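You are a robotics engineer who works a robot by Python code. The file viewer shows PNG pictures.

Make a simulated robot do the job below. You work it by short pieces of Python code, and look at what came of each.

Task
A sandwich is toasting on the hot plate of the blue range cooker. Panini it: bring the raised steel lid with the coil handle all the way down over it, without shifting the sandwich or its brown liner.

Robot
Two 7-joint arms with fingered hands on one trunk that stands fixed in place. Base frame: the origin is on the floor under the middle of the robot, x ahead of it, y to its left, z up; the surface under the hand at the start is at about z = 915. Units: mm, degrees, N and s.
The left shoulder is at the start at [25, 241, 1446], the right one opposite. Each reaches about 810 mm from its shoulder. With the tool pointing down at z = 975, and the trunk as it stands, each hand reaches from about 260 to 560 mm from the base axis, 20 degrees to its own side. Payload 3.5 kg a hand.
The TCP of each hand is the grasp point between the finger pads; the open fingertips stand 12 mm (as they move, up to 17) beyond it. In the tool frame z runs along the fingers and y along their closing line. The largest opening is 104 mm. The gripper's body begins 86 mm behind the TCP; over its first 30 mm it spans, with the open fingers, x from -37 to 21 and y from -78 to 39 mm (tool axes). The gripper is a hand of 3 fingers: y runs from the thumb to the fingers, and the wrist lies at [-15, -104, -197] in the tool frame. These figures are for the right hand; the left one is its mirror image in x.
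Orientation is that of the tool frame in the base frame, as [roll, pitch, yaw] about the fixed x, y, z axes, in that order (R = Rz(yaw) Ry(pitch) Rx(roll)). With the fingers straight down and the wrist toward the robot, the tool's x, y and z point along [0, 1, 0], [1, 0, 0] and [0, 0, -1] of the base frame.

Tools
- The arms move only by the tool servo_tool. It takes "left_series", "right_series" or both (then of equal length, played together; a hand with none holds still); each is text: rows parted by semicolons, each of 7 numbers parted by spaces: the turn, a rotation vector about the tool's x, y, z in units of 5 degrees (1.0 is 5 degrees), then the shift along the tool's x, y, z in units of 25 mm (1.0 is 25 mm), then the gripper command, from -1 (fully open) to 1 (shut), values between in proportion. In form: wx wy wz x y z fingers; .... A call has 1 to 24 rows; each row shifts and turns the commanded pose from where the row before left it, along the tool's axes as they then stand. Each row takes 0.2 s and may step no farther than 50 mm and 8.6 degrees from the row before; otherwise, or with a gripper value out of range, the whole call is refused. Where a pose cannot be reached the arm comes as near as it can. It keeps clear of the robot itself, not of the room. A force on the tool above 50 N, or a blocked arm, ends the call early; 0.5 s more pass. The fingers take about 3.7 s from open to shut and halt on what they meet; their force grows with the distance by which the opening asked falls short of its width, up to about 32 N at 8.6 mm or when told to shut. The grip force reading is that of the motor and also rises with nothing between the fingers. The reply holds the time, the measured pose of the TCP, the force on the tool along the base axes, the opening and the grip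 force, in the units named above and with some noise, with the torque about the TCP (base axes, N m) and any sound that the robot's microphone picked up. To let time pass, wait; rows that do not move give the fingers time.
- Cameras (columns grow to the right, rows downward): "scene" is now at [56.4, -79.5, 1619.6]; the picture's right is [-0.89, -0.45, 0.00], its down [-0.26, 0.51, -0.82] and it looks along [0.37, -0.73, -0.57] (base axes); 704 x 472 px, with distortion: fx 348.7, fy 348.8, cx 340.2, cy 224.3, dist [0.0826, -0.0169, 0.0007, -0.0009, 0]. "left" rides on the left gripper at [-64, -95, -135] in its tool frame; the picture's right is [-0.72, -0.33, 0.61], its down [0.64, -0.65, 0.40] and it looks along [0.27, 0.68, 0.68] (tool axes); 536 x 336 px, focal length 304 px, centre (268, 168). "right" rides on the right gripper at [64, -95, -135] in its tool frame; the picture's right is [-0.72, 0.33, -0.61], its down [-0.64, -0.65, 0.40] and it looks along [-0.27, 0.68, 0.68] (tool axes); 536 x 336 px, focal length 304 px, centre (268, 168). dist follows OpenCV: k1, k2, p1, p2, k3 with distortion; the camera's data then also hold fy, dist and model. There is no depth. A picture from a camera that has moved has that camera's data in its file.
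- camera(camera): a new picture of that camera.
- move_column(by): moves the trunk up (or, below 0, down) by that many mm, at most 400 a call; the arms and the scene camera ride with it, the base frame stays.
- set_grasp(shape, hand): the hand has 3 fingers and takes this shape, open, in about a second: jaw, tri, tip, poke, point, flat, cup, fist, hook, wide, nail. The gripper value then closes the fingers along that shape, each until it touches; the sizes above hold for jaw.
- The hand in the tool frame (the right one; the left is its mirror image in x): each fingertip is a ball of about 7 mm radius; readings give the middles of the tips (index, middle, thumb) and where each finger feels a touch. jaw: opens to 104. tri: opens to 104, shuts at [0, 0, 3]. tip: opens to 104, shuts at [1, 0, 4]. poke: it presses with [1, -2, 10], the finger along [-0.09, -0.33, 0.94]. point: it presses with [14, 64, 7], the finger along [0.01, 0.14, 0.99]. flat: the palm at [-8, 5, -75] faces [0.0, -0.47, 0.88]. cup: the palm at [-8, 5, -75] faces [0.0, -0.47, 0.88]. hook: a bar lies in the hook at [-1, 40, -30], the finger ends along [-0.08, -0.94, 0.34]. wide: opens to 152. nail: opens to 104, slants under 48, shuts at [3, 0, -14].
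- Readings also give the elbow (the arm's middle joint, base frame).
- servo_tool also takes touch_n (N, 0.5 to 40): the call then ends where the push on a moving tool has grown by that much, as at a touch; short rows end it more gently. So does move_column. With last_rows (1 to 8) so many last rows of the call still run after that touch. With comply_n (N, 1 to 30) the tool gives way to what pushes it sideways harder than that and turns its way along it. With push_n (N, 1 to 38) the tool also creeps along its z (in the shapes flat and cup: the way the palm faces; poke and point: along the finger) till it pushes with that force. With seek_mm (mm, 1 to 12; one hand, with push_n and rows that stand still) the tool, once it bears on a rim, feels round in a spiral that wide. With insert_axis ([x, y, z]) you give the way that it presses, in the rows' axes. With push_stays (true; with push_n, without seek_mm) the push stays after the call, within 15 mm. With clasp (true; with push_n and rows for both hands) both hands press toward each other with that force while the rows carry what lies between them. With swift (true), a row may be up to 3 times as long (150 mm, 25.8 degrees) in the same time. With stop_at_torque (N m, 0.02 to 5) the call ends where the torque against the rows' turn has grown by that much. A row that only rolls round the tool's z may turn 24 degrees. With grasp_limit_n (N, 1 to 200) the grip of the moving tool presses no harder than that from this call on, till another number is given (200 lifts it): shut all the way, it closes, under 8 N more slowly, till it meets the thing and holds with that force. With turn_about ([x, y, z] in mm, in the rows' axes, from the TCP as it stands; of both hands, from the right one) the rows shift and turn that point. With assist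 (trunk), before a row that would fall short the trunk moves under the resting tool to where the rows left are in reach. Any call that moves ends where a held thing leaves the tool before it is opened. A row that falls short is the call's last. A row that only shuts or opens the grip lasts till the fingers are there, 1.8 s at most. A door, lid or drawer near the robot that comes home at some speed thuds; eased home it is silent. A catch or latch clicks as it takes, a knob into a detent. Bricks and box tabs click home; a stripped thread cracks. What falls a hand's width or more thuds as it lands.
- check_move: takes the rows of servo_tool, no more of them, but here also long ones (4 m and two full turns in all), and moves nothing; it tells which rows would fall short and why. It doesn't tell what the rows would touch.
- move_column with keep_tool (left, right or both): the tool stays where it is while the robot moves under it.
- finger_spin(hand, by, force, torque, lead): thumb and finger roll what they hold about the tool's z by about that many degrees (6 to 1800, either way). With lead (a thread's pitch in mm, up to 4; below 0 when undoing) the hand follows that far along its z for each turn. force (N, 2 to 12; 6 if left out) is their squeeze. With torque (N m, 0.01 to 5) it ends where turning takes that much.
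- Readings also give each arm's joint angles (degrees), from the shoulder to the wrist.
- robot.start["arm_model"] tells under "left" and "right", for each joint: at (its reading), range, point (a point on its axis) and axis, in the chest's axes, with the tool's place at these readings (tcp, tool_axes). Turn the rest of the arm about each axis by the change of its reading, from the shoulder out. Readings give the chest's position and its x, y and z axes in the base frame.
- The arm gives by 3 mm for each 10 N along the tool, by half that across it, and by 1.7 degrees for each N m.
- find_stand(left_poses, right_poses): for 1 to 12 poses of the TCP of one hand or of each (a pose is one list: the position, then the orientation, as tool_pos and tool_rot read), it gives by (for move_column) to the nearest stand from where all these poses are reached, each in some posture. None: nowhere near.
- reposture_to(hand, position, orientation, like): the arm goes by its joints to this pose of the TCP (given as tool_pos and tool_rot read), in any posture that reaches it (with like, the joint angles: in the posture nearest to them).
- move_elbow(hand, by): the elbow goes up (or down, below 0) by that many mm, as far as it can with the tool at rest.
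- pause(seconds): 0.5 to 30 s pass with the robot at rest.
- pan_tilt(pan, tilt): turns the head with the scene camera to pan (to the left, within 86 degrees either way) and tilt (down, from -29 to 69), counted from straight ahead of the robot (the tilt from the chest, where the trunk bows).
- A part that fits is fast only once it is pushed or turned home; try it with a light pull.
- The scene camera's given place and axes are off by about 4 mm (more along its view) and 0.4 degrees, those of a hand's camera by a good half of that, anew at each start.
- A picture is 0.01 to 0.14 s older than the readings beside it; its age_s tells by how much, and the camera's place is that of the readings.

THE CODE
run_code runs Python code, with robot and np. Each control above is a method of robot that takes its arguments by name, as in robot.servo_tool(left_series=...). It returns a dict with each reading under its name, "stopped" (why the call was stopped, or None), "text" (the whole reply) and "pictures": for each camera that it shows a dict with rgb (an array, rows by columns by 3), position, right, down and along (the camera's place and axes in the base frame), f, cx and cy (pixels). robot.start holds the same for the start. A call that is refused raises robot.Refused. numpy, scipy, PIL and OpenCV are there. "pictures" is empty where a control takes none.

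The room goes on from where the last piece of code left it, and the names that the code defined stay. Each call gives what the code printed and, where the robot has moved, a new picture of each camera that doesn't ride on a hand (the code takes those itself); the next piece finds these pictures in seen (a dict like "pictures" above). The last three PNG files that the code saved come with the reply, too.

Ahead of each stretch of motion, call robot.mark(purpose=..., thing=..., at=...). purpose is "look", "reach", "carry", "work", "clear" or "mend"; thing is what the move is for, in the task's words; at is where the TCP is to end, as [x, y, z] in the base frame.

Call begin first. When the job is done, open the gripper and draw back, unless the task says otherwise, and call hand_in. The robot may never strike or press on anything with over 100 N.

Request:
begin()

```text
The code runs in /workdir/runs/start0.
t: 0.0
left_tool_pos: [346.4, -20.7, 1676.9]
left_tool_rot: [-180.0, 0.0, 90.1]
left_contact_force: [-1.0, 0.6, -0.2]
left_moment: [-0.01, 0.0, 0.01]
left_grip_width: 103.6
left_grip_force: 0.1
left_shape: jaw
left_fingertips: [[-5.9, 58.4, 3.2], [11.6, 59.3, 4.0], [0.6, -59.4, 2.2]]
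left_joint angles: [148.0, -0.7, -78.5, 56.3, -78.6, 110.1, -118.8]
left_elbow: [182.7, 210.0, 1701.2]
right_tool_pos: [235.5, -335.8, 1715.0]
right_tool_rot: [179.9, -0.1, 90.0]
right_contact_force: [-0.8, -0.2, -0.2]
right_moment: [0.0, 0.0, -0.03]
right_grip_width: 103.2
right_grip_force: 0.2
right_shape: jaw
right_fingertips: [[6.0, 58.0, 2.8], [-11.2, 58.7, 4.1], [0.6, -58.7, 2.2]]
right_joint angles: [15.9, 139.4, 40.5, 77.1, -46.6, 105.2, -159.7]
right_elbow: [-17.5, -420.8, 1684.8]
trunk travel left (down, up): [-541.0, 213.0]
chest position: [5.7, 0.6, 1447.0]
chest axes: [[0.9999, 0.0002, -0.0135], [-0.0002, 1.0, 0.0], [0.0135, 0.0, 0.9999]]
head pan, tilt: [-63.3, 35.0]
at 0 s; pictures: scene
```

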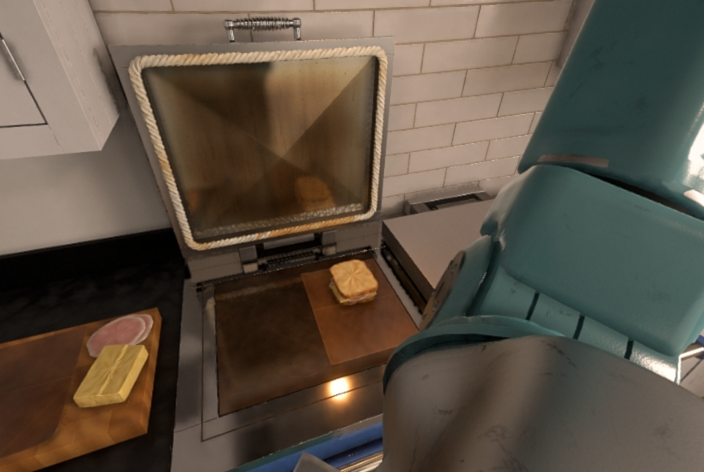

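```python
import json
from PIL import Image
print({k:v for k,v in robot.start.items() if k not in('pictures','text')})
def save(p,name,scale=1):
    im=Image.fromarray(np.asarray(p['rgb']).astype('uint8'))
    if scale!=1: im=im.resize((int(im.width*scale),int(im.height*scale)),Image.LANCZOS)
    im.save(name)
P={}
for c in ['scene','left','right']:
    r=robot.camera(camera=c)
    p=r['pictures'][c]; P[c]=p
    print(c,{k:v for k,v in p.items() if k!='rgb'})
    save(p,c+'0.png',2)
```

```text
{'stopped': None, 't': 0.0, 'left_tool_pos': [346.4, -20.7, 1676.9], 'left_tool_rot': [-180.0, 0.0, 90.1], 'left_contact_force': [-1.0, 0.6, -0.2], 'left_moment': [-0.01, 0.0, 0.01], 'left_grip_width': 103.6, 'left_grip_force': 0.1, 'left_shape': 'jaw', 'left_fingertips': [[-5.9, 58.4, 3.2], [11.6, 59.3, 4.0], [0.6, -59.4, 2.2]], 'left_joint angles': [148.0, -0.7, -78.5, 56.3, -78.6, 110.1, -118.8], 'left_elbow': [182.7, 210.0, 1701.2], 'right_tool_pos': [235.5, -335.8, 1715.0], 'right_tool_rot': [179.9, -0.1, 90.0], 'right_contact_force': [-0.8, -0.2, -0.2], 'right_moment': [0.0, 0.0, -0.03], 'right_grip_width': 103.2, 'right_grip_force': 0.2, 'right_shape': 'jaw', 'right_fingertips': [[6.0, 58.0, 2.8], [-11.2, 58.7, 4.1], [0.6, -58.7, 2.2]], 'right_joint angles': [15.9, 139.4, 40.5, 77.1, -46.6, 105.2, -159.7], 'right_elbow': [-17.5, -420.8, 1684.8], 'trunk travel left (down, up)': [-541.0, 213.0], 'chest position': [5.7, 0.6, 1447.0], 'chest axes': [[0.9999, 0.0002, -0.0135], [-0.0002, 1.0, 0.0], [0.0135, 0.0, 0.9999]], 'head pan, tilt': [-63.3, 35.0], 'arm_model': {'left': {'at': [148.04, -0.71, -78.49, 56.29, -78.56, 110.12, -118.8], 'range': [[-66.0, 170.0], [-23.0, 147.0], [-147.0, 147.0], [2.0, 144.0], [-164.0, 164.0], [-115.0, 115.0], [-172.0, 172.0]], 'point': [[20.0, 173.5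, 0.0], [20.0, 240.5, 0.0], [67.9, 239.4, 76.8], [174.6, 208.6, 258.6], [203.2, 150.7, 326.4], [231.1, -4.9, 430.5], [264.8, -4.9, 387.0]], 'axis': [[0.0, -1.0, 0.0], [-0.8484, 0.0, 0.5293], [-0.5293, 0.0124, -0.8483], [0.83, -0.1995, -0.5208], [-0.1476, 0.822, -0.5501], [0.6918, 0.4833, 0.5365], [-0.6129, 0.0003, 0.7901]], 'slides': [False, False, False, False, False, False, False], 'tcp': [338.3, -20.1, 234.8], 'tool_axes': [[-0.0012, 1.0, -0.0013], [0.9999, 0.0013, 0.014], [0.014, -0.0013, -0.9999]]}, 'right': {'at': [15.88, 139.38, 40.48, 77.12, -46.63, 105.23, -159.66], 'range': [[-66.0, 170.0], [-23.0, 147.0], [-147.0, 147.0], [2.0, 144.0], [-164.0, 164.0], [-115.0, 115.0], [-172.0, 172.0]], 'point': [[20.0, -173.5, 0.0], [20.0, -240.5, 0.0], [1.2, -299.4, 66.1], [-25.0, -422.7, 237.9], [14.6, -414.2, 322.2], [119.5, -350.7, 466.5], [153.2, -350.7, 423.0]], 'axis': [[0.0, -1.0, 0.0], [-0.9618, 0.0, -0.2737], [-0.2077, -0.651, 0.7301], [-0.7599, 0.5774, 0.2986], [0.5542, 0.3353, 0.7619], [-0.2748, 0.9377, -0.2128], [0.6125, 0.0002, -0.7904]], 'slides': [False, False, False, False, False, False, False], 'tcp': [226.6, -335.6, 270.7], 'tool_axes': [[-0.0001, 1.0, 0.0002], [0.9999, 0.0001, 0.0135], [0.0135, 0.0002, -0.9999]]}}}
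scene {'position': array([  56.4,  -79.5, 1619.6]), 'right': array([-0.893, -0.45 ,  0.   ]), 'down': array([-0.2583,  0.5124, -0.819 ]), 'along': array([ 0.3686, -0.7313, -0.5738]), 'f': 348.7, 'cx': 340.2, 'cy': 224.3, 'fy': 348.8, 'dist': array([ 0.0826, -0.0169,  0.0007, -0.0009,  0.    ]), 'model': 'radial', 'age_s': 0.126}
left {'position': array([ 252. ,  -84.8, 1813.5]), 'right': array([-0.3253, -0.7215, -0.6112]), 'down': array([-0.6537,  0.6387, -0.4059]), 'along': array([ 0.6833,  0.2675, -0.6794]), 'f': 304.3, 'cx': 268.0, 'cy': 168.0, 'age_s': 0.127}
right {'position': array([ 142. , -270.9, 1848.8]), 'right': array([ 0.3257, -0.7191,  0.6139]), 'down': array([-0.6531, -0.6407, -0.4039]), 'along': array([ 0.6837, -0.2694, -0.6782]), 'f': 304.3, 'cx': 268.0, 'cy': 168.0, 'age_s': 0.109}
at 0 s; pictures: scene0.png, left0.png, right0.png
```

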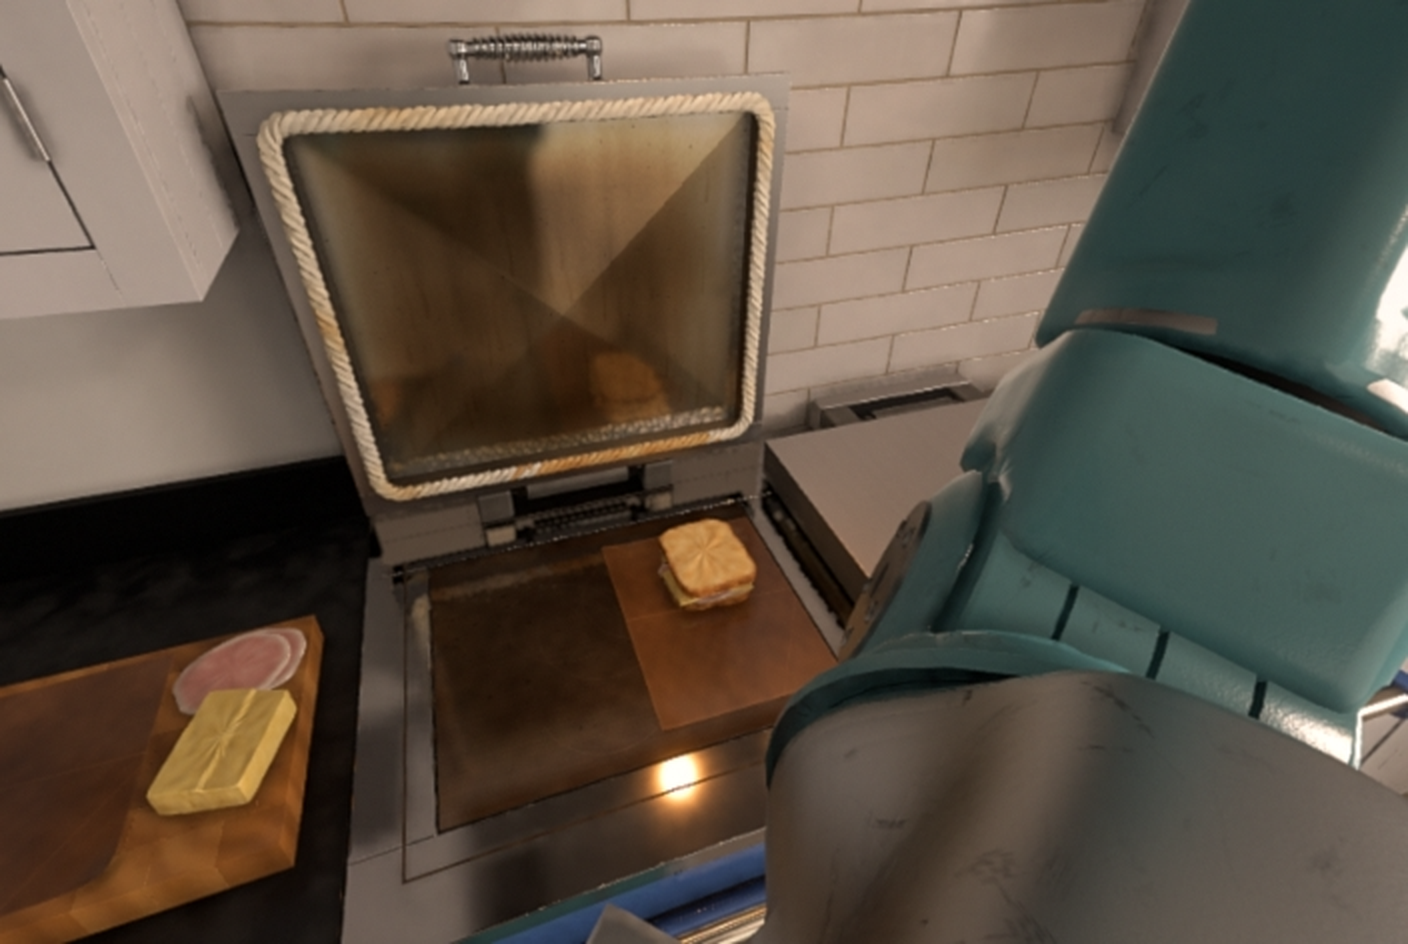

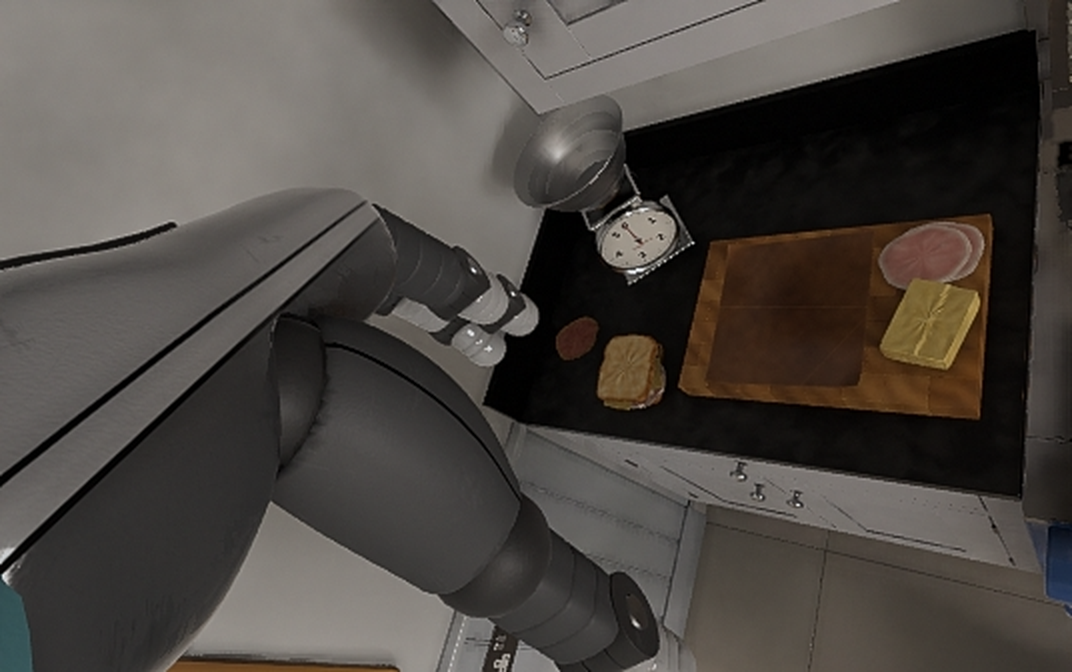

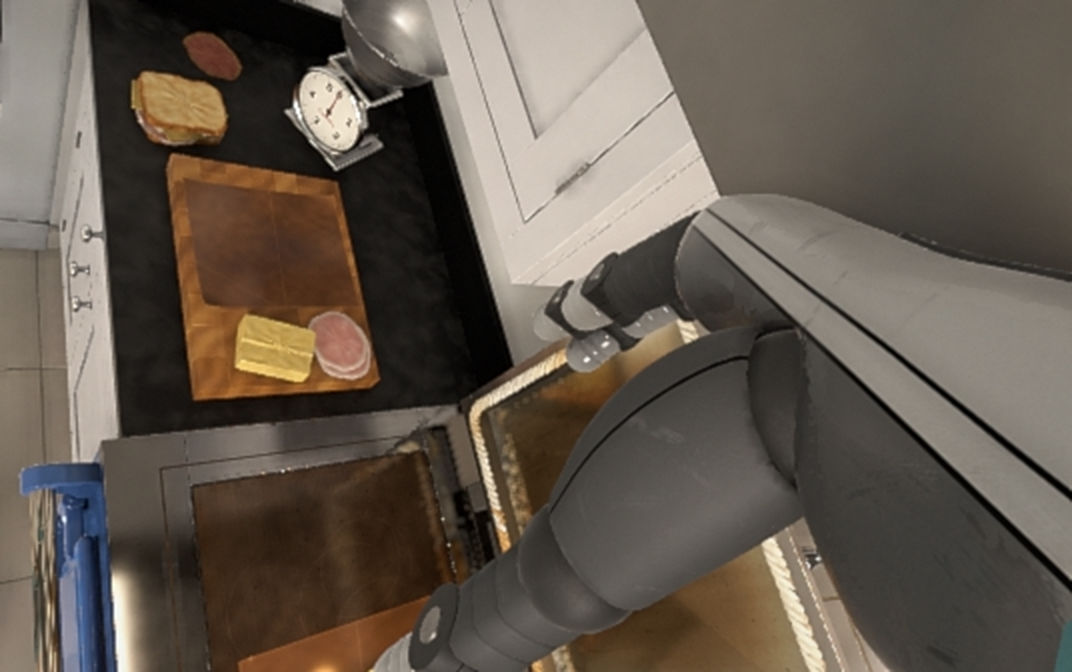

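```python
import cv2
from PIL import ImageDraw
def crop(p,box,name,s=5,gamma=1.0,step=10):
    a=np.asarray(p['rgb']).astype(float)/255
    im=Image.fromarray((255*a**gamma).astype('uint8')).crop(box)
    im=im.resize((im.width*s,im.height*s),Image.BICUBIC)
    d=ImageDraw.Draw(im)
    for x in range((box[0]//step+1)*step,box[2],step):
        X=(x-box[0]+0.5)*s; d.line([(X,0),(X,6)],fill=(0,255,0)); 
        if x%(2*step)==0: d.text((X-8,8),str(x),fill=(0,255,0))
    for y in range((box[1]//step+1)*step,box[3],step):
        Y=(y-box[1]+0.5)*s; d.line([(0,Y),(6,Y)],fill=(0,255,0)); d.text((8,Y-5),str(y),fill=(0,255,0))
    im.save(name)
def ray(p,u,v):
    if 'dist' in p:
        K=np.array([[p['f'],0,p['cx']],[0,p.get('fy',p['f']),p['cy']],[0,0,1]])
        x,y=cv2.undistortPoints(np.array([[[u,v]]],float),K,np.array(p['dist'],float))[0,0]
    else: x,y=(u-p['cx'])/p['f'],(v-p['cy'])/p['f']
    d=np.array(p['along'])+x*np.array(p['right'])+y*np.array(p['down'])
    return np.array(p['position'],float),d/np.linalg.norm(d)
def onz(p,u,v,z):
    o,d=ray(p,u,v); return o+d*(z-o[2])/d[2]
def proj(p,X):
    X=np.atleast_2d(np.array(X,float))-p['position']
    c=np.stack([X@p['right'],X@p['down'],X@p['along']],1)
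    K=np.array([[p['f'],0,p['cx']],[0,p.get('fy',p['f']),p['cy']],[0,0,1]])
    return cv2.projectPoints(c,np.zeros(3),np.zeros(3),K,np.array(p.get('dist',np.zeros(5)),float))[0][:,0]
def tri(obs):
    A=np.zeros((3,3));b=np.zeros(3);rs=[]
    for p,u,v in obs:
        o,d=ray(p,u,v);M=np.eye(3)-np.outer(d,d);A+=M;b+=M@o;rs.append((o,M))
    X=np.linalg.solve(A,b);return X,[np.linalg.norm(M@(X-o)) for o,M in rs]
np.set_printoptions(precision=1,suppress=True)
def avg(c,n=6):
    ps=[robot.camera(camera=c)['pictures'][c] for i in range(n)]
    p=dict(ps[-1]); p['rgb']=np.mean([np.asarray(q['rgb'],float) for q in ps],0); return p
S0=avg('scene');R0=avg('right');L0=avg('left')
crop(S0,(90,0,410,130),'a.png',5,0.8)
crop(S0,(150,190,450,472),'b.png',4,0.6)
crop(R0,(0,150,440,336),'c.png',3,0.6)
```

```text
at 0 s; pictures: a.png, b.png, c.png
```

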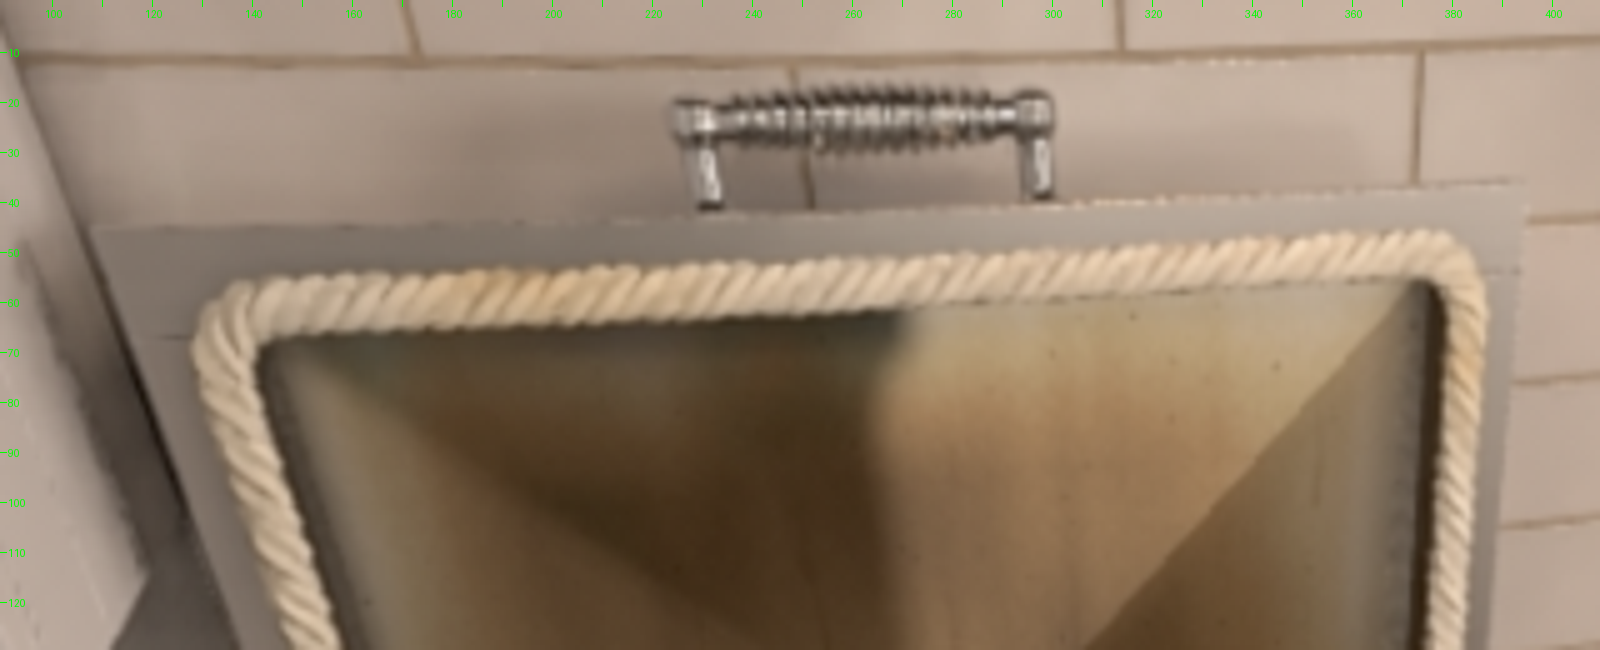

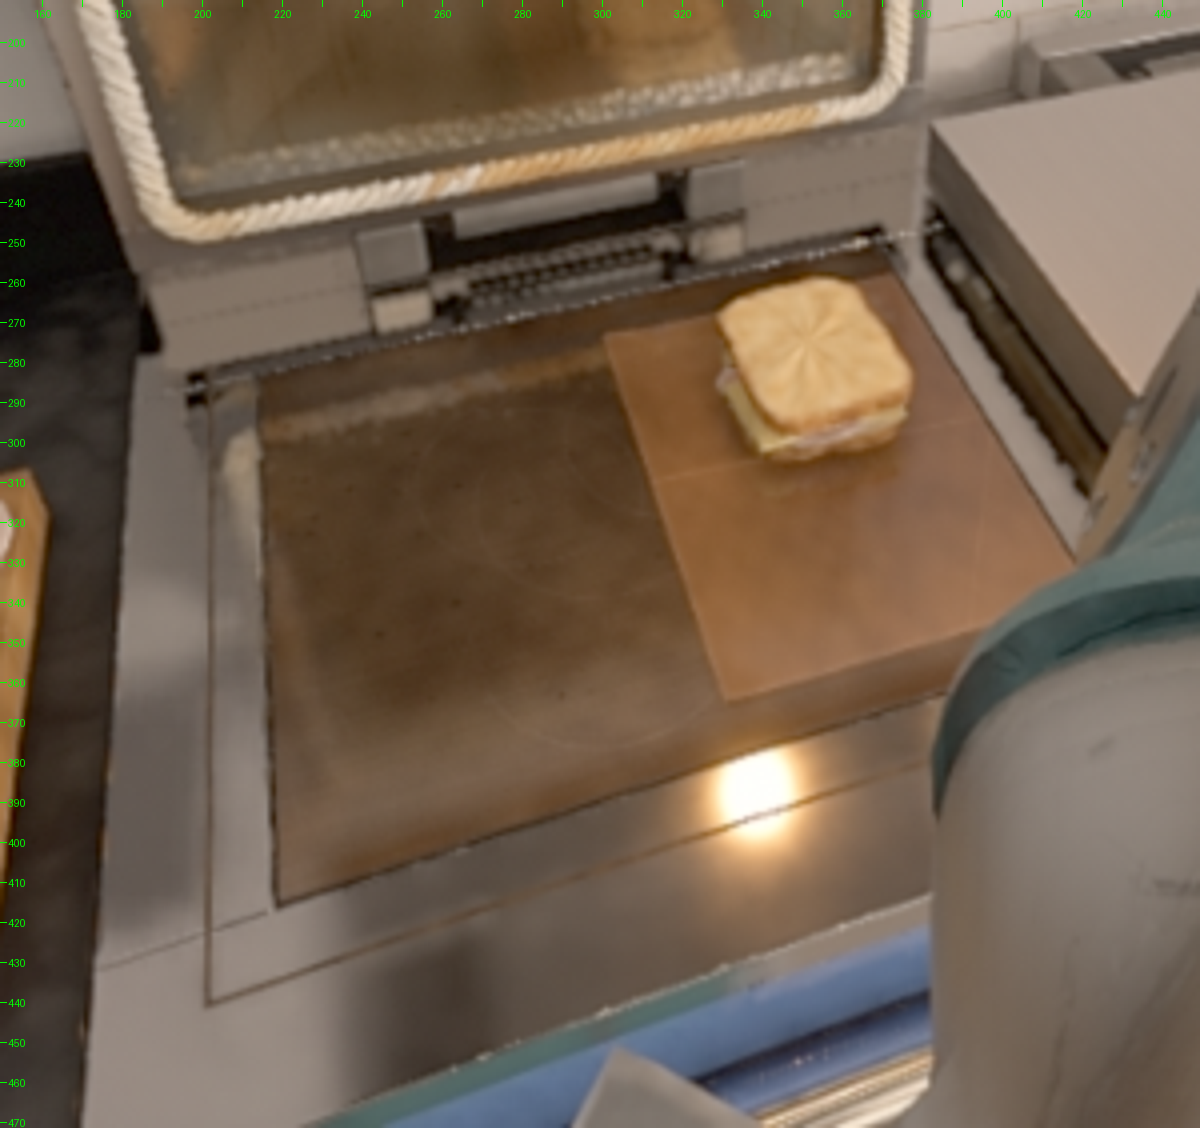

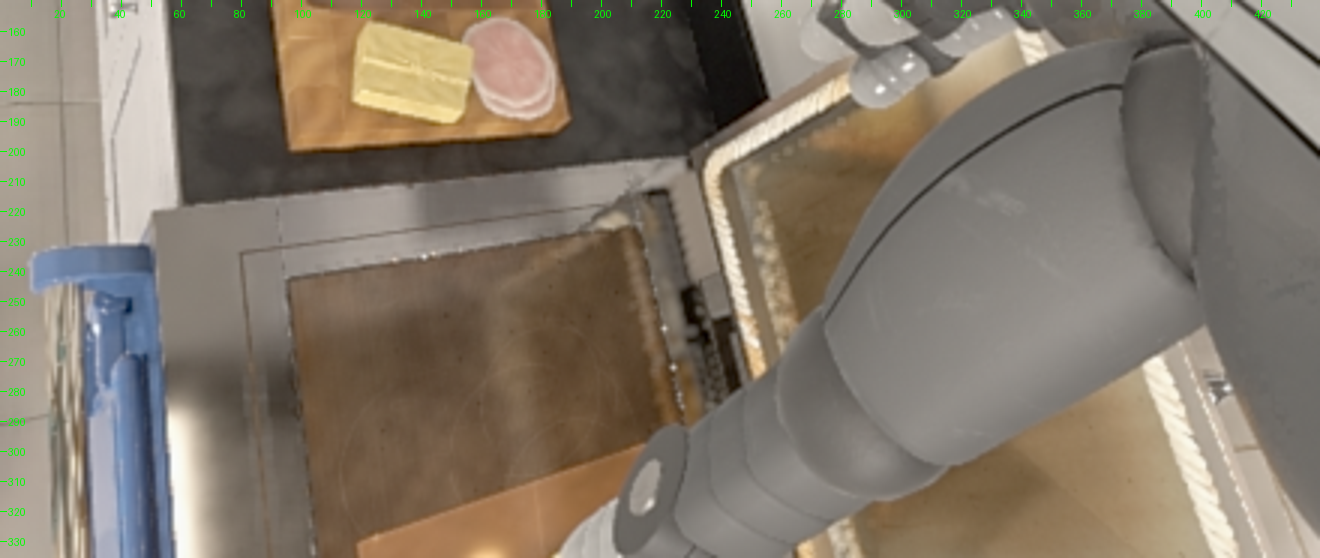

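```python
pairs={'plate FL':((218.3,416.5),(95.3,242)),'outer FL':((201,440.5),(80,233.5)),'liner FL':((331.5,364.3),(118.7,330.3)),'plate BL':((213.5,284),(211.5,224.5)),
'rope BL':((191,244),(236.5,204.5)),'board BR':((157.5,306.5),(189.5,189))}
for k,(a,b) in pairs.items():
    print(k,tri([(S0,*a),(R0,*b)]),onz(S0,*a,915),onz(R0,*b,915))
for k,a in {'plate BR':(372,258),'plate R':(418,330),'plateF':(385,362.5),'outerF':(382,380),'frontedge1':(250,461),'frontedge2':(380,413),'left1':(183,282),'left2':(170,465),'rod L':(198,286),'rod R':(368,249),'hingeL':(250,272),'hingeR':(329,253)}.items():
    print(k,onz(S0,*a,915))
crop(R0,(360,230,480,336),'a.png',8,0.8)
crop(S0,(170,200,400,300),'b.png',7,0.6)
crop(R0,(190,160,310,310),'c.png',7,0.6)
```

```text
plate FL (array([ 416.9, -285.2,  937.1]), [np.float64(0.8170520752740631), np.float64(0.8170520752740839)]) [ 427.9 -292.4  915. ] [ 424.3 -285.1  915. ]
outer FL (array([ 413.8, -241.6,  938.7]), [np.float64(0.1375108174870416), np.float64(0.1375108174870287)]) [ 426.1 -247.3  915. ] [ 421.  -240.7  915. ]
liner FL (array([ 273.4, -466.4,  947. ]), [np.float64(1.2716443258148251), np.float64(1.2716443258147991)]) [ 282.5 -485.4  915. ] [ 279.2 -472.8  915. ]
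plate BL (array([ 663.1, -535. ,  949.3]), [np.float64(0.5295539935804887), np.float64(0.5295539935804042)]) [ 694.7 -558.   915. ] [ 682.5 -545.3  915. ]
rope BL (array([ 710.4, -540.2, 1064.3]), [np.float64(0.997212083110081), np.float64(0.9972120831100135)]) [ 887.6 -663.5  915. ] [ 817.5 -592.1  915. ]
board BR (array([ 696.6, -399.7,  983.1]), [np.float64(0.8761448819425808), np.float64(0.8761448819424404)]) [ 764.2 -434.5  915. ] [ 741.1 -409.3  915. ]
plate BR [ 339.6 -859.7  915. ]
plate R [ 137.3 -661.9  915. ]
plateF [ 178.1 -543.2  915. ]
outerF [ 169.5 -502.   915. ]
frontedge1 [ 324.5 -260.2  915. ]
frontedge2 [ 149. -437.  915.]
left1 [ 776.  -527.2  915. ]
left2 [ 445.2 -196.6  915. ]
rod L [ 727.2 -533.6  915. ]
rod R [ 367.8 -894.7  915. ]
hingeL [ 635.3 -641.5  915. ]
hingeR [ 469.6 -821.   915. ]
at 0 s; pictures: a.png, b.png, c.png
```

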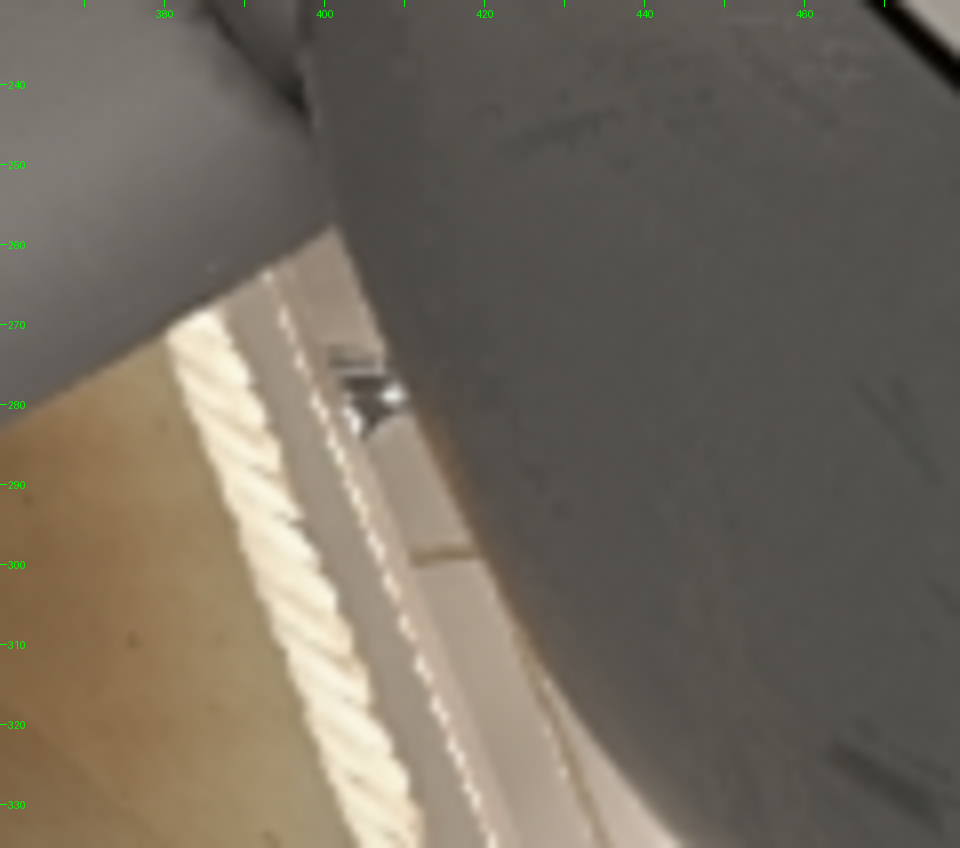

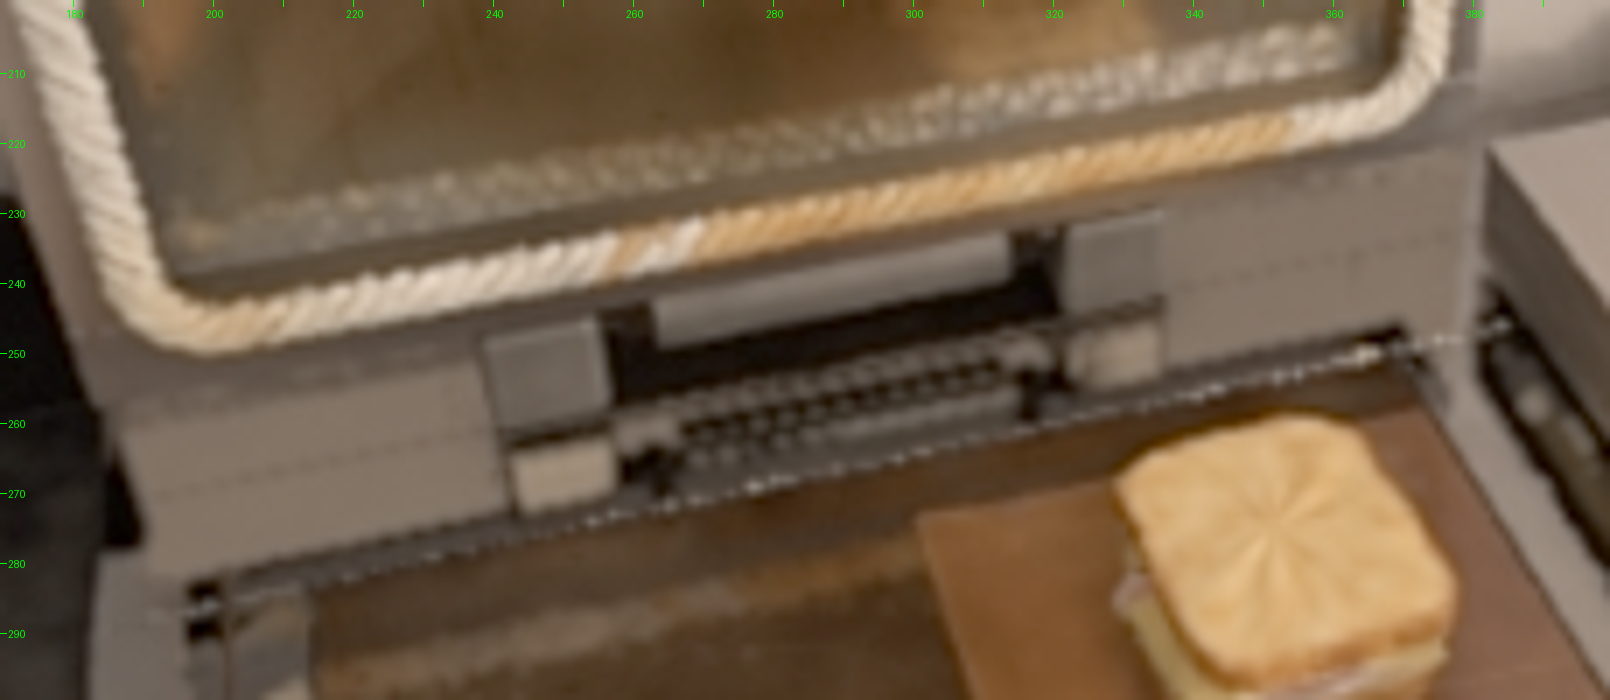

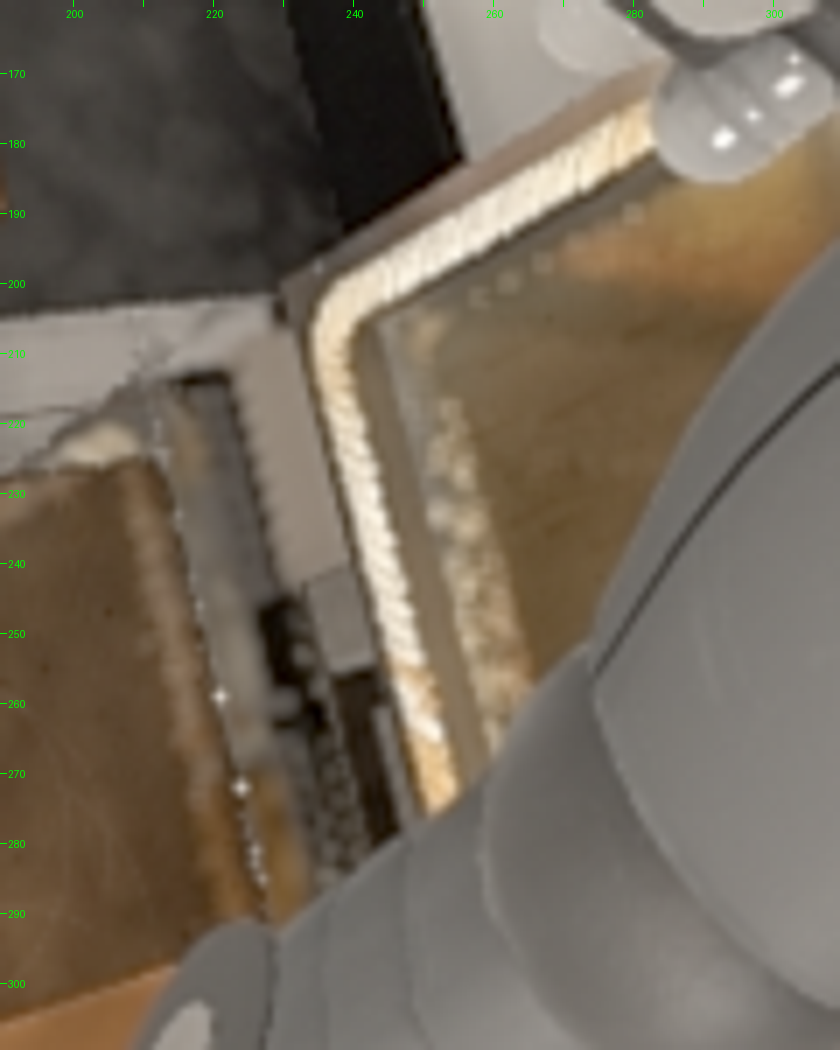

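```python
def linedir(p,a,b):
    n=np.cross(ray(p,*a)[1],ray(p,*b)[1]); d=np.cross(n,[0,0,1]); return np.degrees(np.arctan2(d[1],d[0]))%180
print('dirs',linedir(S0,(218.3,416.5),(385,362.5)),linedir(S0,(201,440.5),(382,380)),linedir(S0,(198,286),(368,249)),linedir(S0,(108,45.5),(395,36)),linedir(S0,(218.3,416.5),(213.5,284)),linedir(R0,(95.3,242),(211.5,224.5)),linedir(R0,(393,263.5),(421,335)))
ang=np.radians(-45)
A=np.array([np.cos(ang),np.sin(ang),0]);B=np.array([-np.sin(ang),np.cos(ang),0]);Z=np.array([0,0,1.])
M=np.stack([A,B,Z]) # base->cooker
def az(p,u,v):
    o,d=ray(p,u,v);return M@o,M@d
def lint(o1,o2):
    (p,d),(q,e)=az(*o1),az(*o2)
    t=np.linalg.solve(np.array([[d[0],-e[0]],[d[2],-e[2]]]),[q[0]-p[0],q[2]-p[2]])
    return p+t[0]*d,q+t[1]*e
print('cams',M@S0['position'],M@R0['position'],M@L0['position'])
print('top edge',lint((S0,108,45.5),(R0,393,263.5)),lint((S0,395,36),(R0,421,335)),lint((S0,320,39.5),(R0,406,297)))
print('top rope',lint((S0,300,53.5),(R0,384,270)),lint((S0,340,51.7),(R0,406,328)))
print('bot rope',lint((S0,257,236),(R0,247,255)),lint((S0,210,244),(R0,240,222)))
print('rope mark',[ (M@x,e) for x,e in [tri([(S0,256.5,236.3),(R0,247,255)]),tri([(S0,269,234),(R0,249.7,265)]),tri([(S0,297.5,39),(R0,403,279)]),tri([(S0,238.5,248),(R0,239,240)]),tri([(S0,240.5,261.5),(R0,233,243)]),tri([(S0,257,258.5),(R0,236,256)]),tri([(S0,255,244.7),(R0,243,254)])]])
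def ona(p,u,v,a):
    o,d=az(p,u,v);return o+d*(a-o[0])/d[0]
def onb(p,u,v,b):
    o,d=az(p,u,v);return o+d*(b-o[1])/d[1]
for z in (915,930,940):
    print(z,[M@onz(S0,*a,z) for a in [(218.3,416.5),(213.5,284),(372,258),(418,330),(201,440.5),(183,282),(250,461)]])
crop(L0,(320,0,536,336),'a.png',4,0.5)
crop(R0,(0,0,270,240),'b.png',5,0.7)
crop(S0,(0,220,230,472),'c.png',5,0.6)
```

```text
dirs 45.12277495932362 44.77776105780466 45.132219982513526 44.84980920996698 135.13267441964445 134.7802749082685 44.55377441702137
cams [  96.1  -16.3 1619.6] [ 292.   -91.1 1848.8] [ 238.2  118.2 1813.5]
top edge (array([ 890. ,  149. , 1509.6]), array([ 890. , -157.7, 1509.6])) (array([ 889.1, -404.2, 1509.5]), array([ 889.1, -291.4, 1509.5])) (array([ 887.3, -233.6, 1510.7]), array([ 887.3, -222. , 1510.7]))
top rope (array([ 886. , -189.4, 1487.4]), array([ 886. , -165.8, 1487.4])) (array([ 886.2, -276.6, 1486.6]), array([ 886.2, -277.1, 1486.6]))
bot rope (array([ 883. ,  -40. , 1052.4]), array([ 883. ,  -43. , 1052.4])) (array([ 892. ,   79.4, 1048.3]), array([ 892. ,   63.9, 1048.3]))
rope mark [(array([ 886.2,  -40.7, 1048.8]), [np.float64(2.053096130070403), np.float64(2.0530961300702995)]), (array([ 886.2,  -73.1, 1049. ]), [np.float64(0.9619697755276185), np.float64(0.9619697755275651)]), (array([ 901.9, -190.6, 1511.1]), [np.float64(0.8683497030285731), np.float64(0.8683497030285424)]), (array([ 893.8,   12.4, 1016.2]), [np.float64(0.4671865035556477), np.float64(0.46718650355577407)]), (array([911.3,  14.8, 953.8]), [np.float64(0.9783470300421664), np.float64(0.9783470300422131)]), (array([910.8, -30.7, 953. ]), [np.float64(0.35735560863709154), np.float64(0.35735560863693994)]), (array([ 898.1,  -32.8, 1013. ]), [np.float64(1.563122095372605), np.float64(1.5631220953727738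)])]
915 [array([509.3,  95.8, 915. ]), array([885.8,  96.7, 915. ]), array([ 848. , -367.8,  915. ]), array([ 565.1, -371. ,  915. ]), array([476.2, 126.4, 915. ]), array([921.6, 175.9, 915. ]), array([413.4,  45.5, 915. ])]
930 [array([500.5,  93.4, 930. ]), array([869. ,  94.3, 930. ]), array([ 832. , -360.3,  930. ]), array([ 555.2, -363.4,  930. ]), array([468.1, 123.4, 930. ]), array([904. , 171.8, 930. ]), array([406.7,  44.2, 930. ])]
940 [array([494.6,  91.8, 940. ]), array([857.8,  92.7, 940. ]), array([ 821.3, -355.3,  940. ]), array([ 548.5, -358.4,  940. ]), array([462.7, 121.4, 940. ]), array([892.3, 169.1, 940. ]), array([402.2,  43.3, 940. ])]
at 0 s; pictures: a.png, b.png, c.png
```

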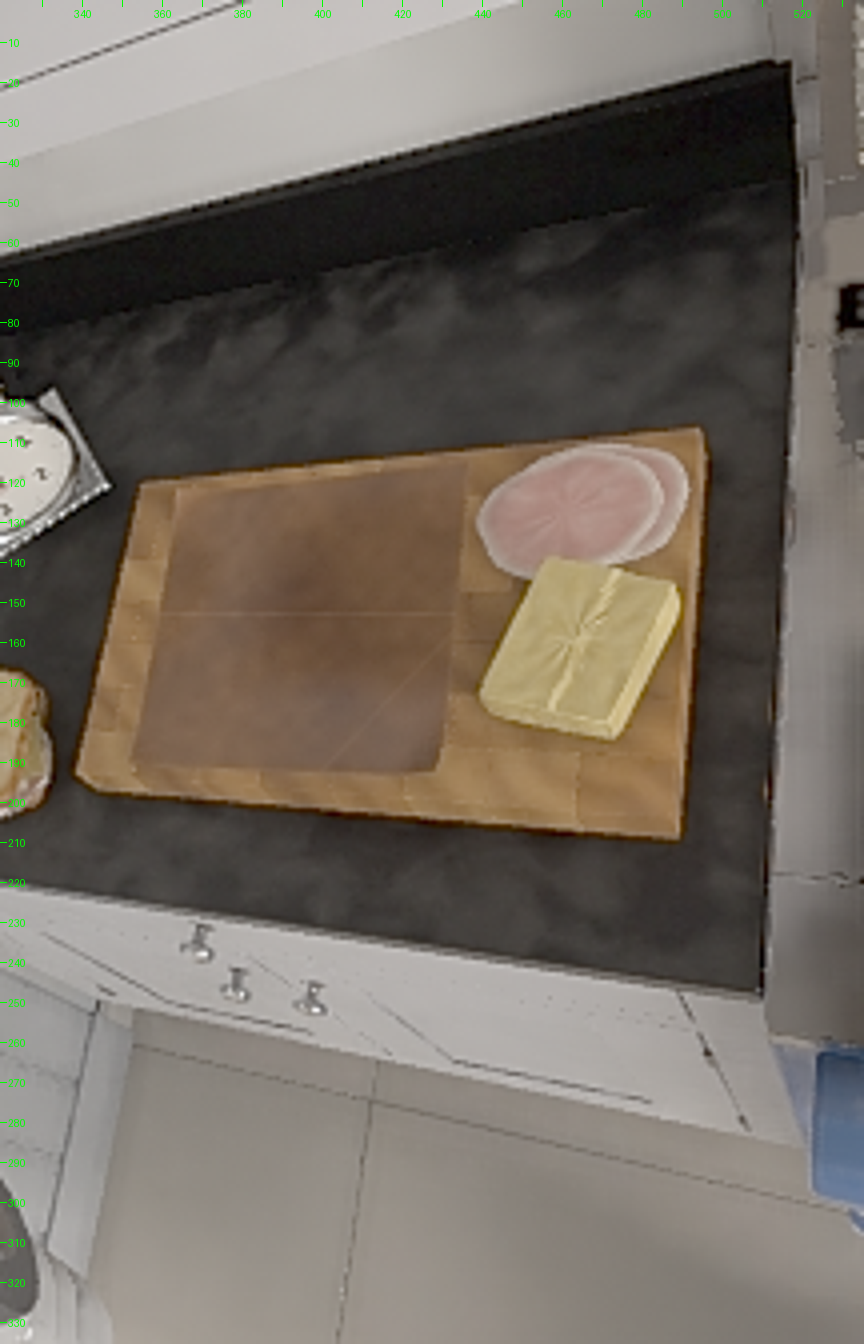

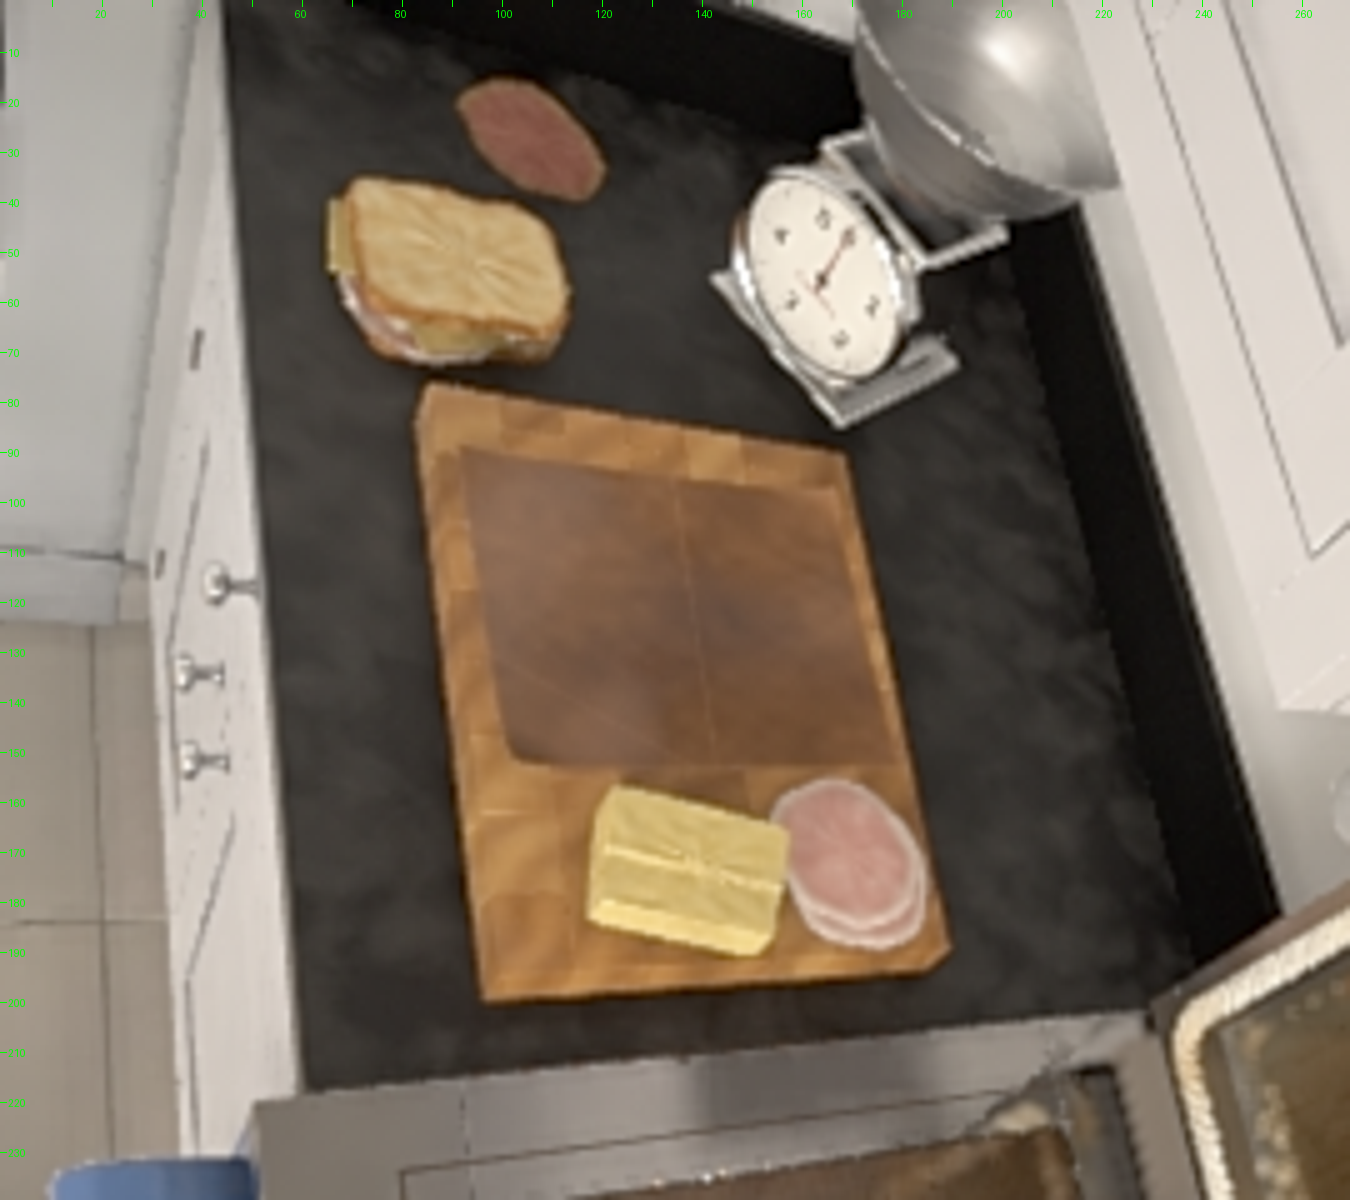

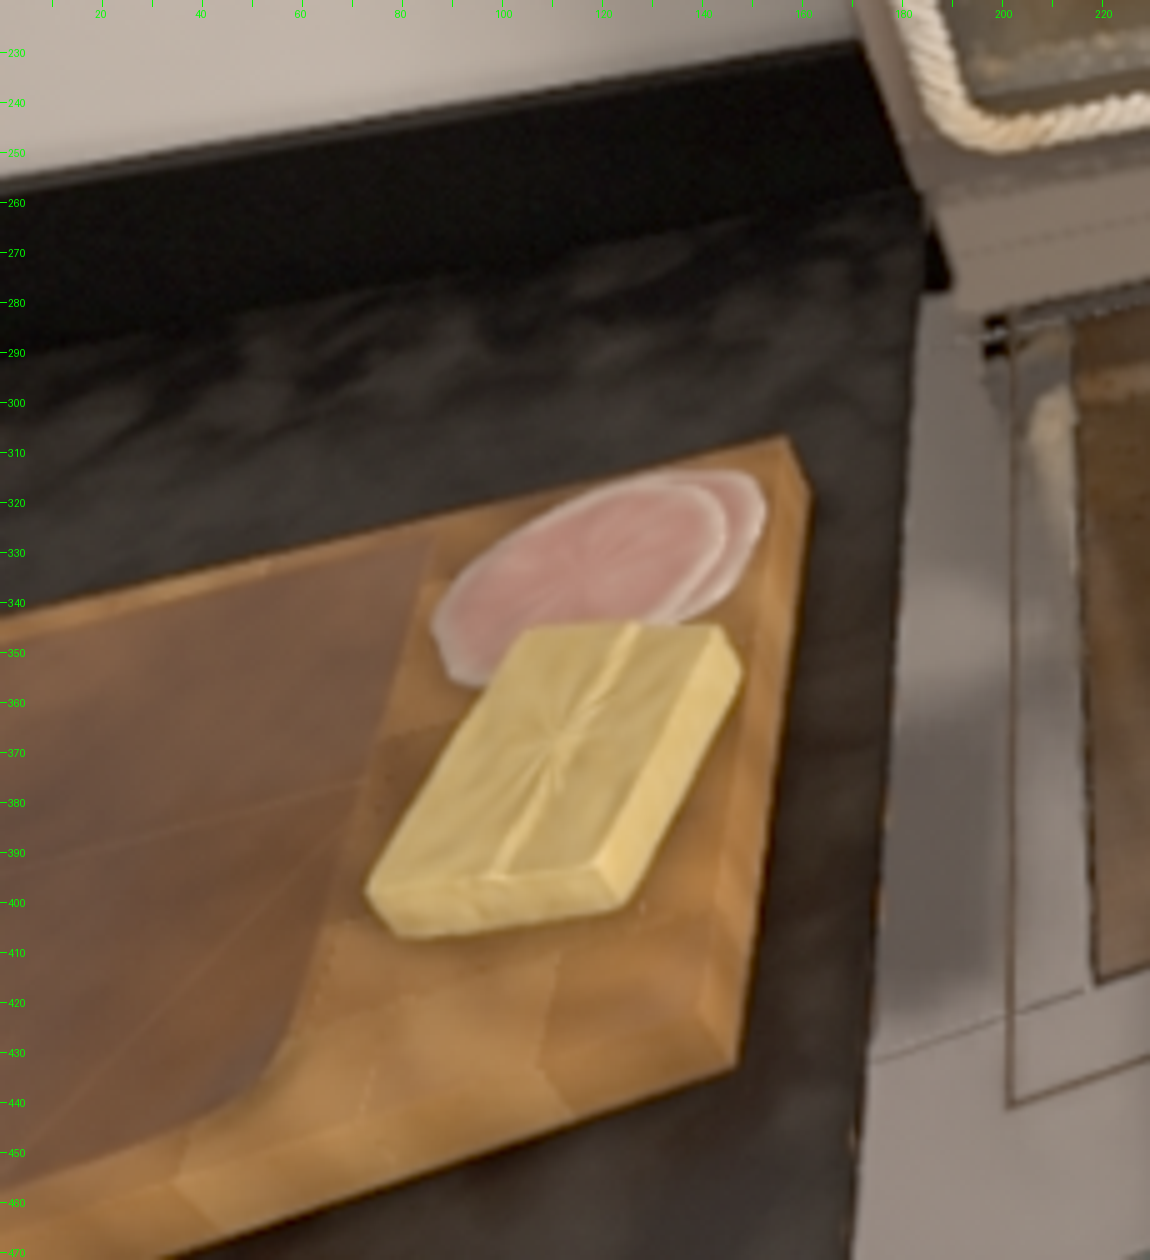

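```python
from scipy.optimize import least_squares
from scipy.spatial.transform import Rotation as Rot
def adj(p,x):
    q=dict(p);R=Rot.from_rotvec(np.radians(x[3:6])).as_matrix()
    q['position']=p['position']+x[:3]
    for k in('right','down','along'): q[k]=R@p[k]
    return q
cams={'S':S0,'R':R0,'L':L0}
pts={'cheese':dict(S=(110,368.5),R=(138.5,173),L=(463.5,158.5)),
'bNRb':dict(S=(146.8,433),R=(96,199.5),L=(489.5,209)),
'bFRt':dict(S=(156.5,306.5),R=(189.3,189),L=(494.5,106)),
'bFLt':dict(R=(168.5,90.3),L=(354,120)),'bNLt':dict(R=(84.3,76),L=(338,193)),
'lFR':dict(S=(86.5,326.3),R=(178.5,152.5),L=(436,115)),'lNL':dict(R=(91.5,88.7),L=(352.3,191)),
'seam':dict(S=(174,432),R=(92,215),L=(513,218)),'wt':dict(R=(59.7,217.3),L=(510,248.5)),
'plateFL':dict(S=(218.3,416.5),R=(95.3,242)),'outerFL':dict(S=(201,440.8),R=(79.7,233.5)),'linerFL':dict(S=(331.5,364.3),R=(118.7,330.3)),
'm1':dict(S=(256.5,236.3),R=(247,255)),'m2':dict(S=(269,234),R=(249.7,265)),
'h1':dict(S=(238.5,248),R=(239,240)),'h2':dict(S=(240.5,261.5),R=(233,243)),'h3':dict(S=(257,258.5),R=(236,256)),'h4':dict(S=(255,244.7),R=(243,254)),
'slot':dict(S=(196,283),R=(222,212),L=(529,71))}
def BA(cams,pts,zc={}):
    ck=list(cams);pk=list(pts)
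    X0=np.array([tri([(cams[c],*uv) for c,uv in pts[k].items()])[0] for k in pk])
    def res(x):
        cs={c:adj(cams[c],x[6*i:6*i+6]) for i,c in enumerate(ck)};X=x[6*len(ck):].reshape(-1,3);r=[]
        for i,c in enumerate(ck):
            s=1 if c[0]=='S' else .6
            r+=list(x[6*i:6*i+3]/(3*s))+list(x[6*i+3:6*i+6]/(.3*s))
        for k,Y in zip(pk,X):
            for c,uv in pts[k].items(): r+=list((proj(cs[c],Y)[0]-uv)/.6)
            if k in zc: r.append((Y[2]-zc[k][0])/zc[k][1])
        return r
    s=least_squares(res,np.r_[np.zeros(6*len(ck)),X0.ravel()],x_scale='jac')
    print('cost',s.cost);print(np.round(s.x[:6*len(ck)].reshape(-1,6),2).tolist())
    X=s.x[6*len(ck):].reshape(-1,3)
    for k,Y in zip(pk,X): print(k,M@Y)
    return {c:adj(cams[c],s.x[6*i:6*i+6]) for i,c in enumerate(ck)},s.x[:6*len(ck)].reshape(-1,6)
for zc in ({},{k:(915,2) for k in ('seam','outerFL','plateFL','bNRb','wt')}):
    C,cx=BA(cams,pts,zc)
    S,R=C['S'],C['R']
    print('top edge',lint((S,108,45.5),(R,393,263.5)),lint((S,395,36),(R,421,335)))
    print('post',M@tri([(S,297.5,39),(R,403,279)])[0])
```

```text
cost 10.50465365068023
[[2.07, -0.57, -1.38, 0.11, -0.12, -0.14], [0.03, -0.01, 1.3, -0.05, -0.11, 0.11], [-0.77, 0.22, -0.8, 0.06, 0.17, -0.07]]
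cheese [ 613.3  265.6 1010.8]
bNRb [512.4 214.3 937.1]
bFRt [777.6 212.8 982.9]
bFLt [783.9 608.7 974.6]
bNLt [509.7 602.8 981.6]
lFR [768.  347.3 981.9]
lNL [523.2 557.9 980.3]
seam [496.4 169.  938.9]
wt [423.4 171.7 941. ]
plateFL [498.6  94.7 936.5]
outerFL [464.3 123.4 939.5]
linerFL [ 527.  -135.5  941.8]
m1 [ 892.3  -39.1 1044.7]
m2 [ 892.6  -71.9 1044.6]
h1 [ 899.3   14.  1012.6]
h2 [917.   16.7 949.9]
h3 [917.  -29.2 948.5]
h4 [ 904.2  -31.2 1008.8]
slot [955.1 151.5 873.2]
top edge (array([ 897.7,  149.6, 1508.1]), array([ 897.7, -157. , 1508.1])) (array([ 901.1, -410.2, 1505.6]), array([ 901.1, -293.6, 1505.6]))
post [ 911.3 -191.7 1508.5]
cost 12.134047927251979
[[1.1, 0.06, -2.91, 0.23, 0.11, -0.11], [-0.27, -0.76, 1.51, -0.16, -0.1, 0.06], [-0.13, 0.74, -0.85, 0.14, 0.09, -0.02]]
cheese [622.9 272.1 990.5]
bNRb [519.4 219.5 914.9]
bFRt [792.2 218.3 960.5]
bFLt [801.7 628.  947.3]
bNLt [518.8 622.4 953.5]
lFR [782.7 356.7 958.9]
lNL [532.4 575.3 953.3]
seam [503.6 173.3 915.3]
wt [429.  176.2 915.2]
plateFL [505.1  96.6 914.9]
outerFL [471.1 126.5 915.3]
linerFL [ 533.9 -139.3  921.2]
m1 [ 909.5  -40.4 1024.6]
m2 [ 909.7  -74.  1024.6]
h1 [917.1  14.1 991.1]
h2 [936.1  16.8 925.8]
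h3 [936.  -30.3 924.4]
h4 [922.1 -32.3 987.2]
slot [977.  155.7 844.6]
top edge (array([ 914.4,  153.4, 1500.2]), array([ 914.4, -160.6, 1500.2])) (array([ 916.3, -418.4, 1498.8]), array([ 916.3, -300.4, 1498.8]))
post [ 927.8 -195.8 1501.1]
at 0 s; pictures: none, as the robot has not moved
```

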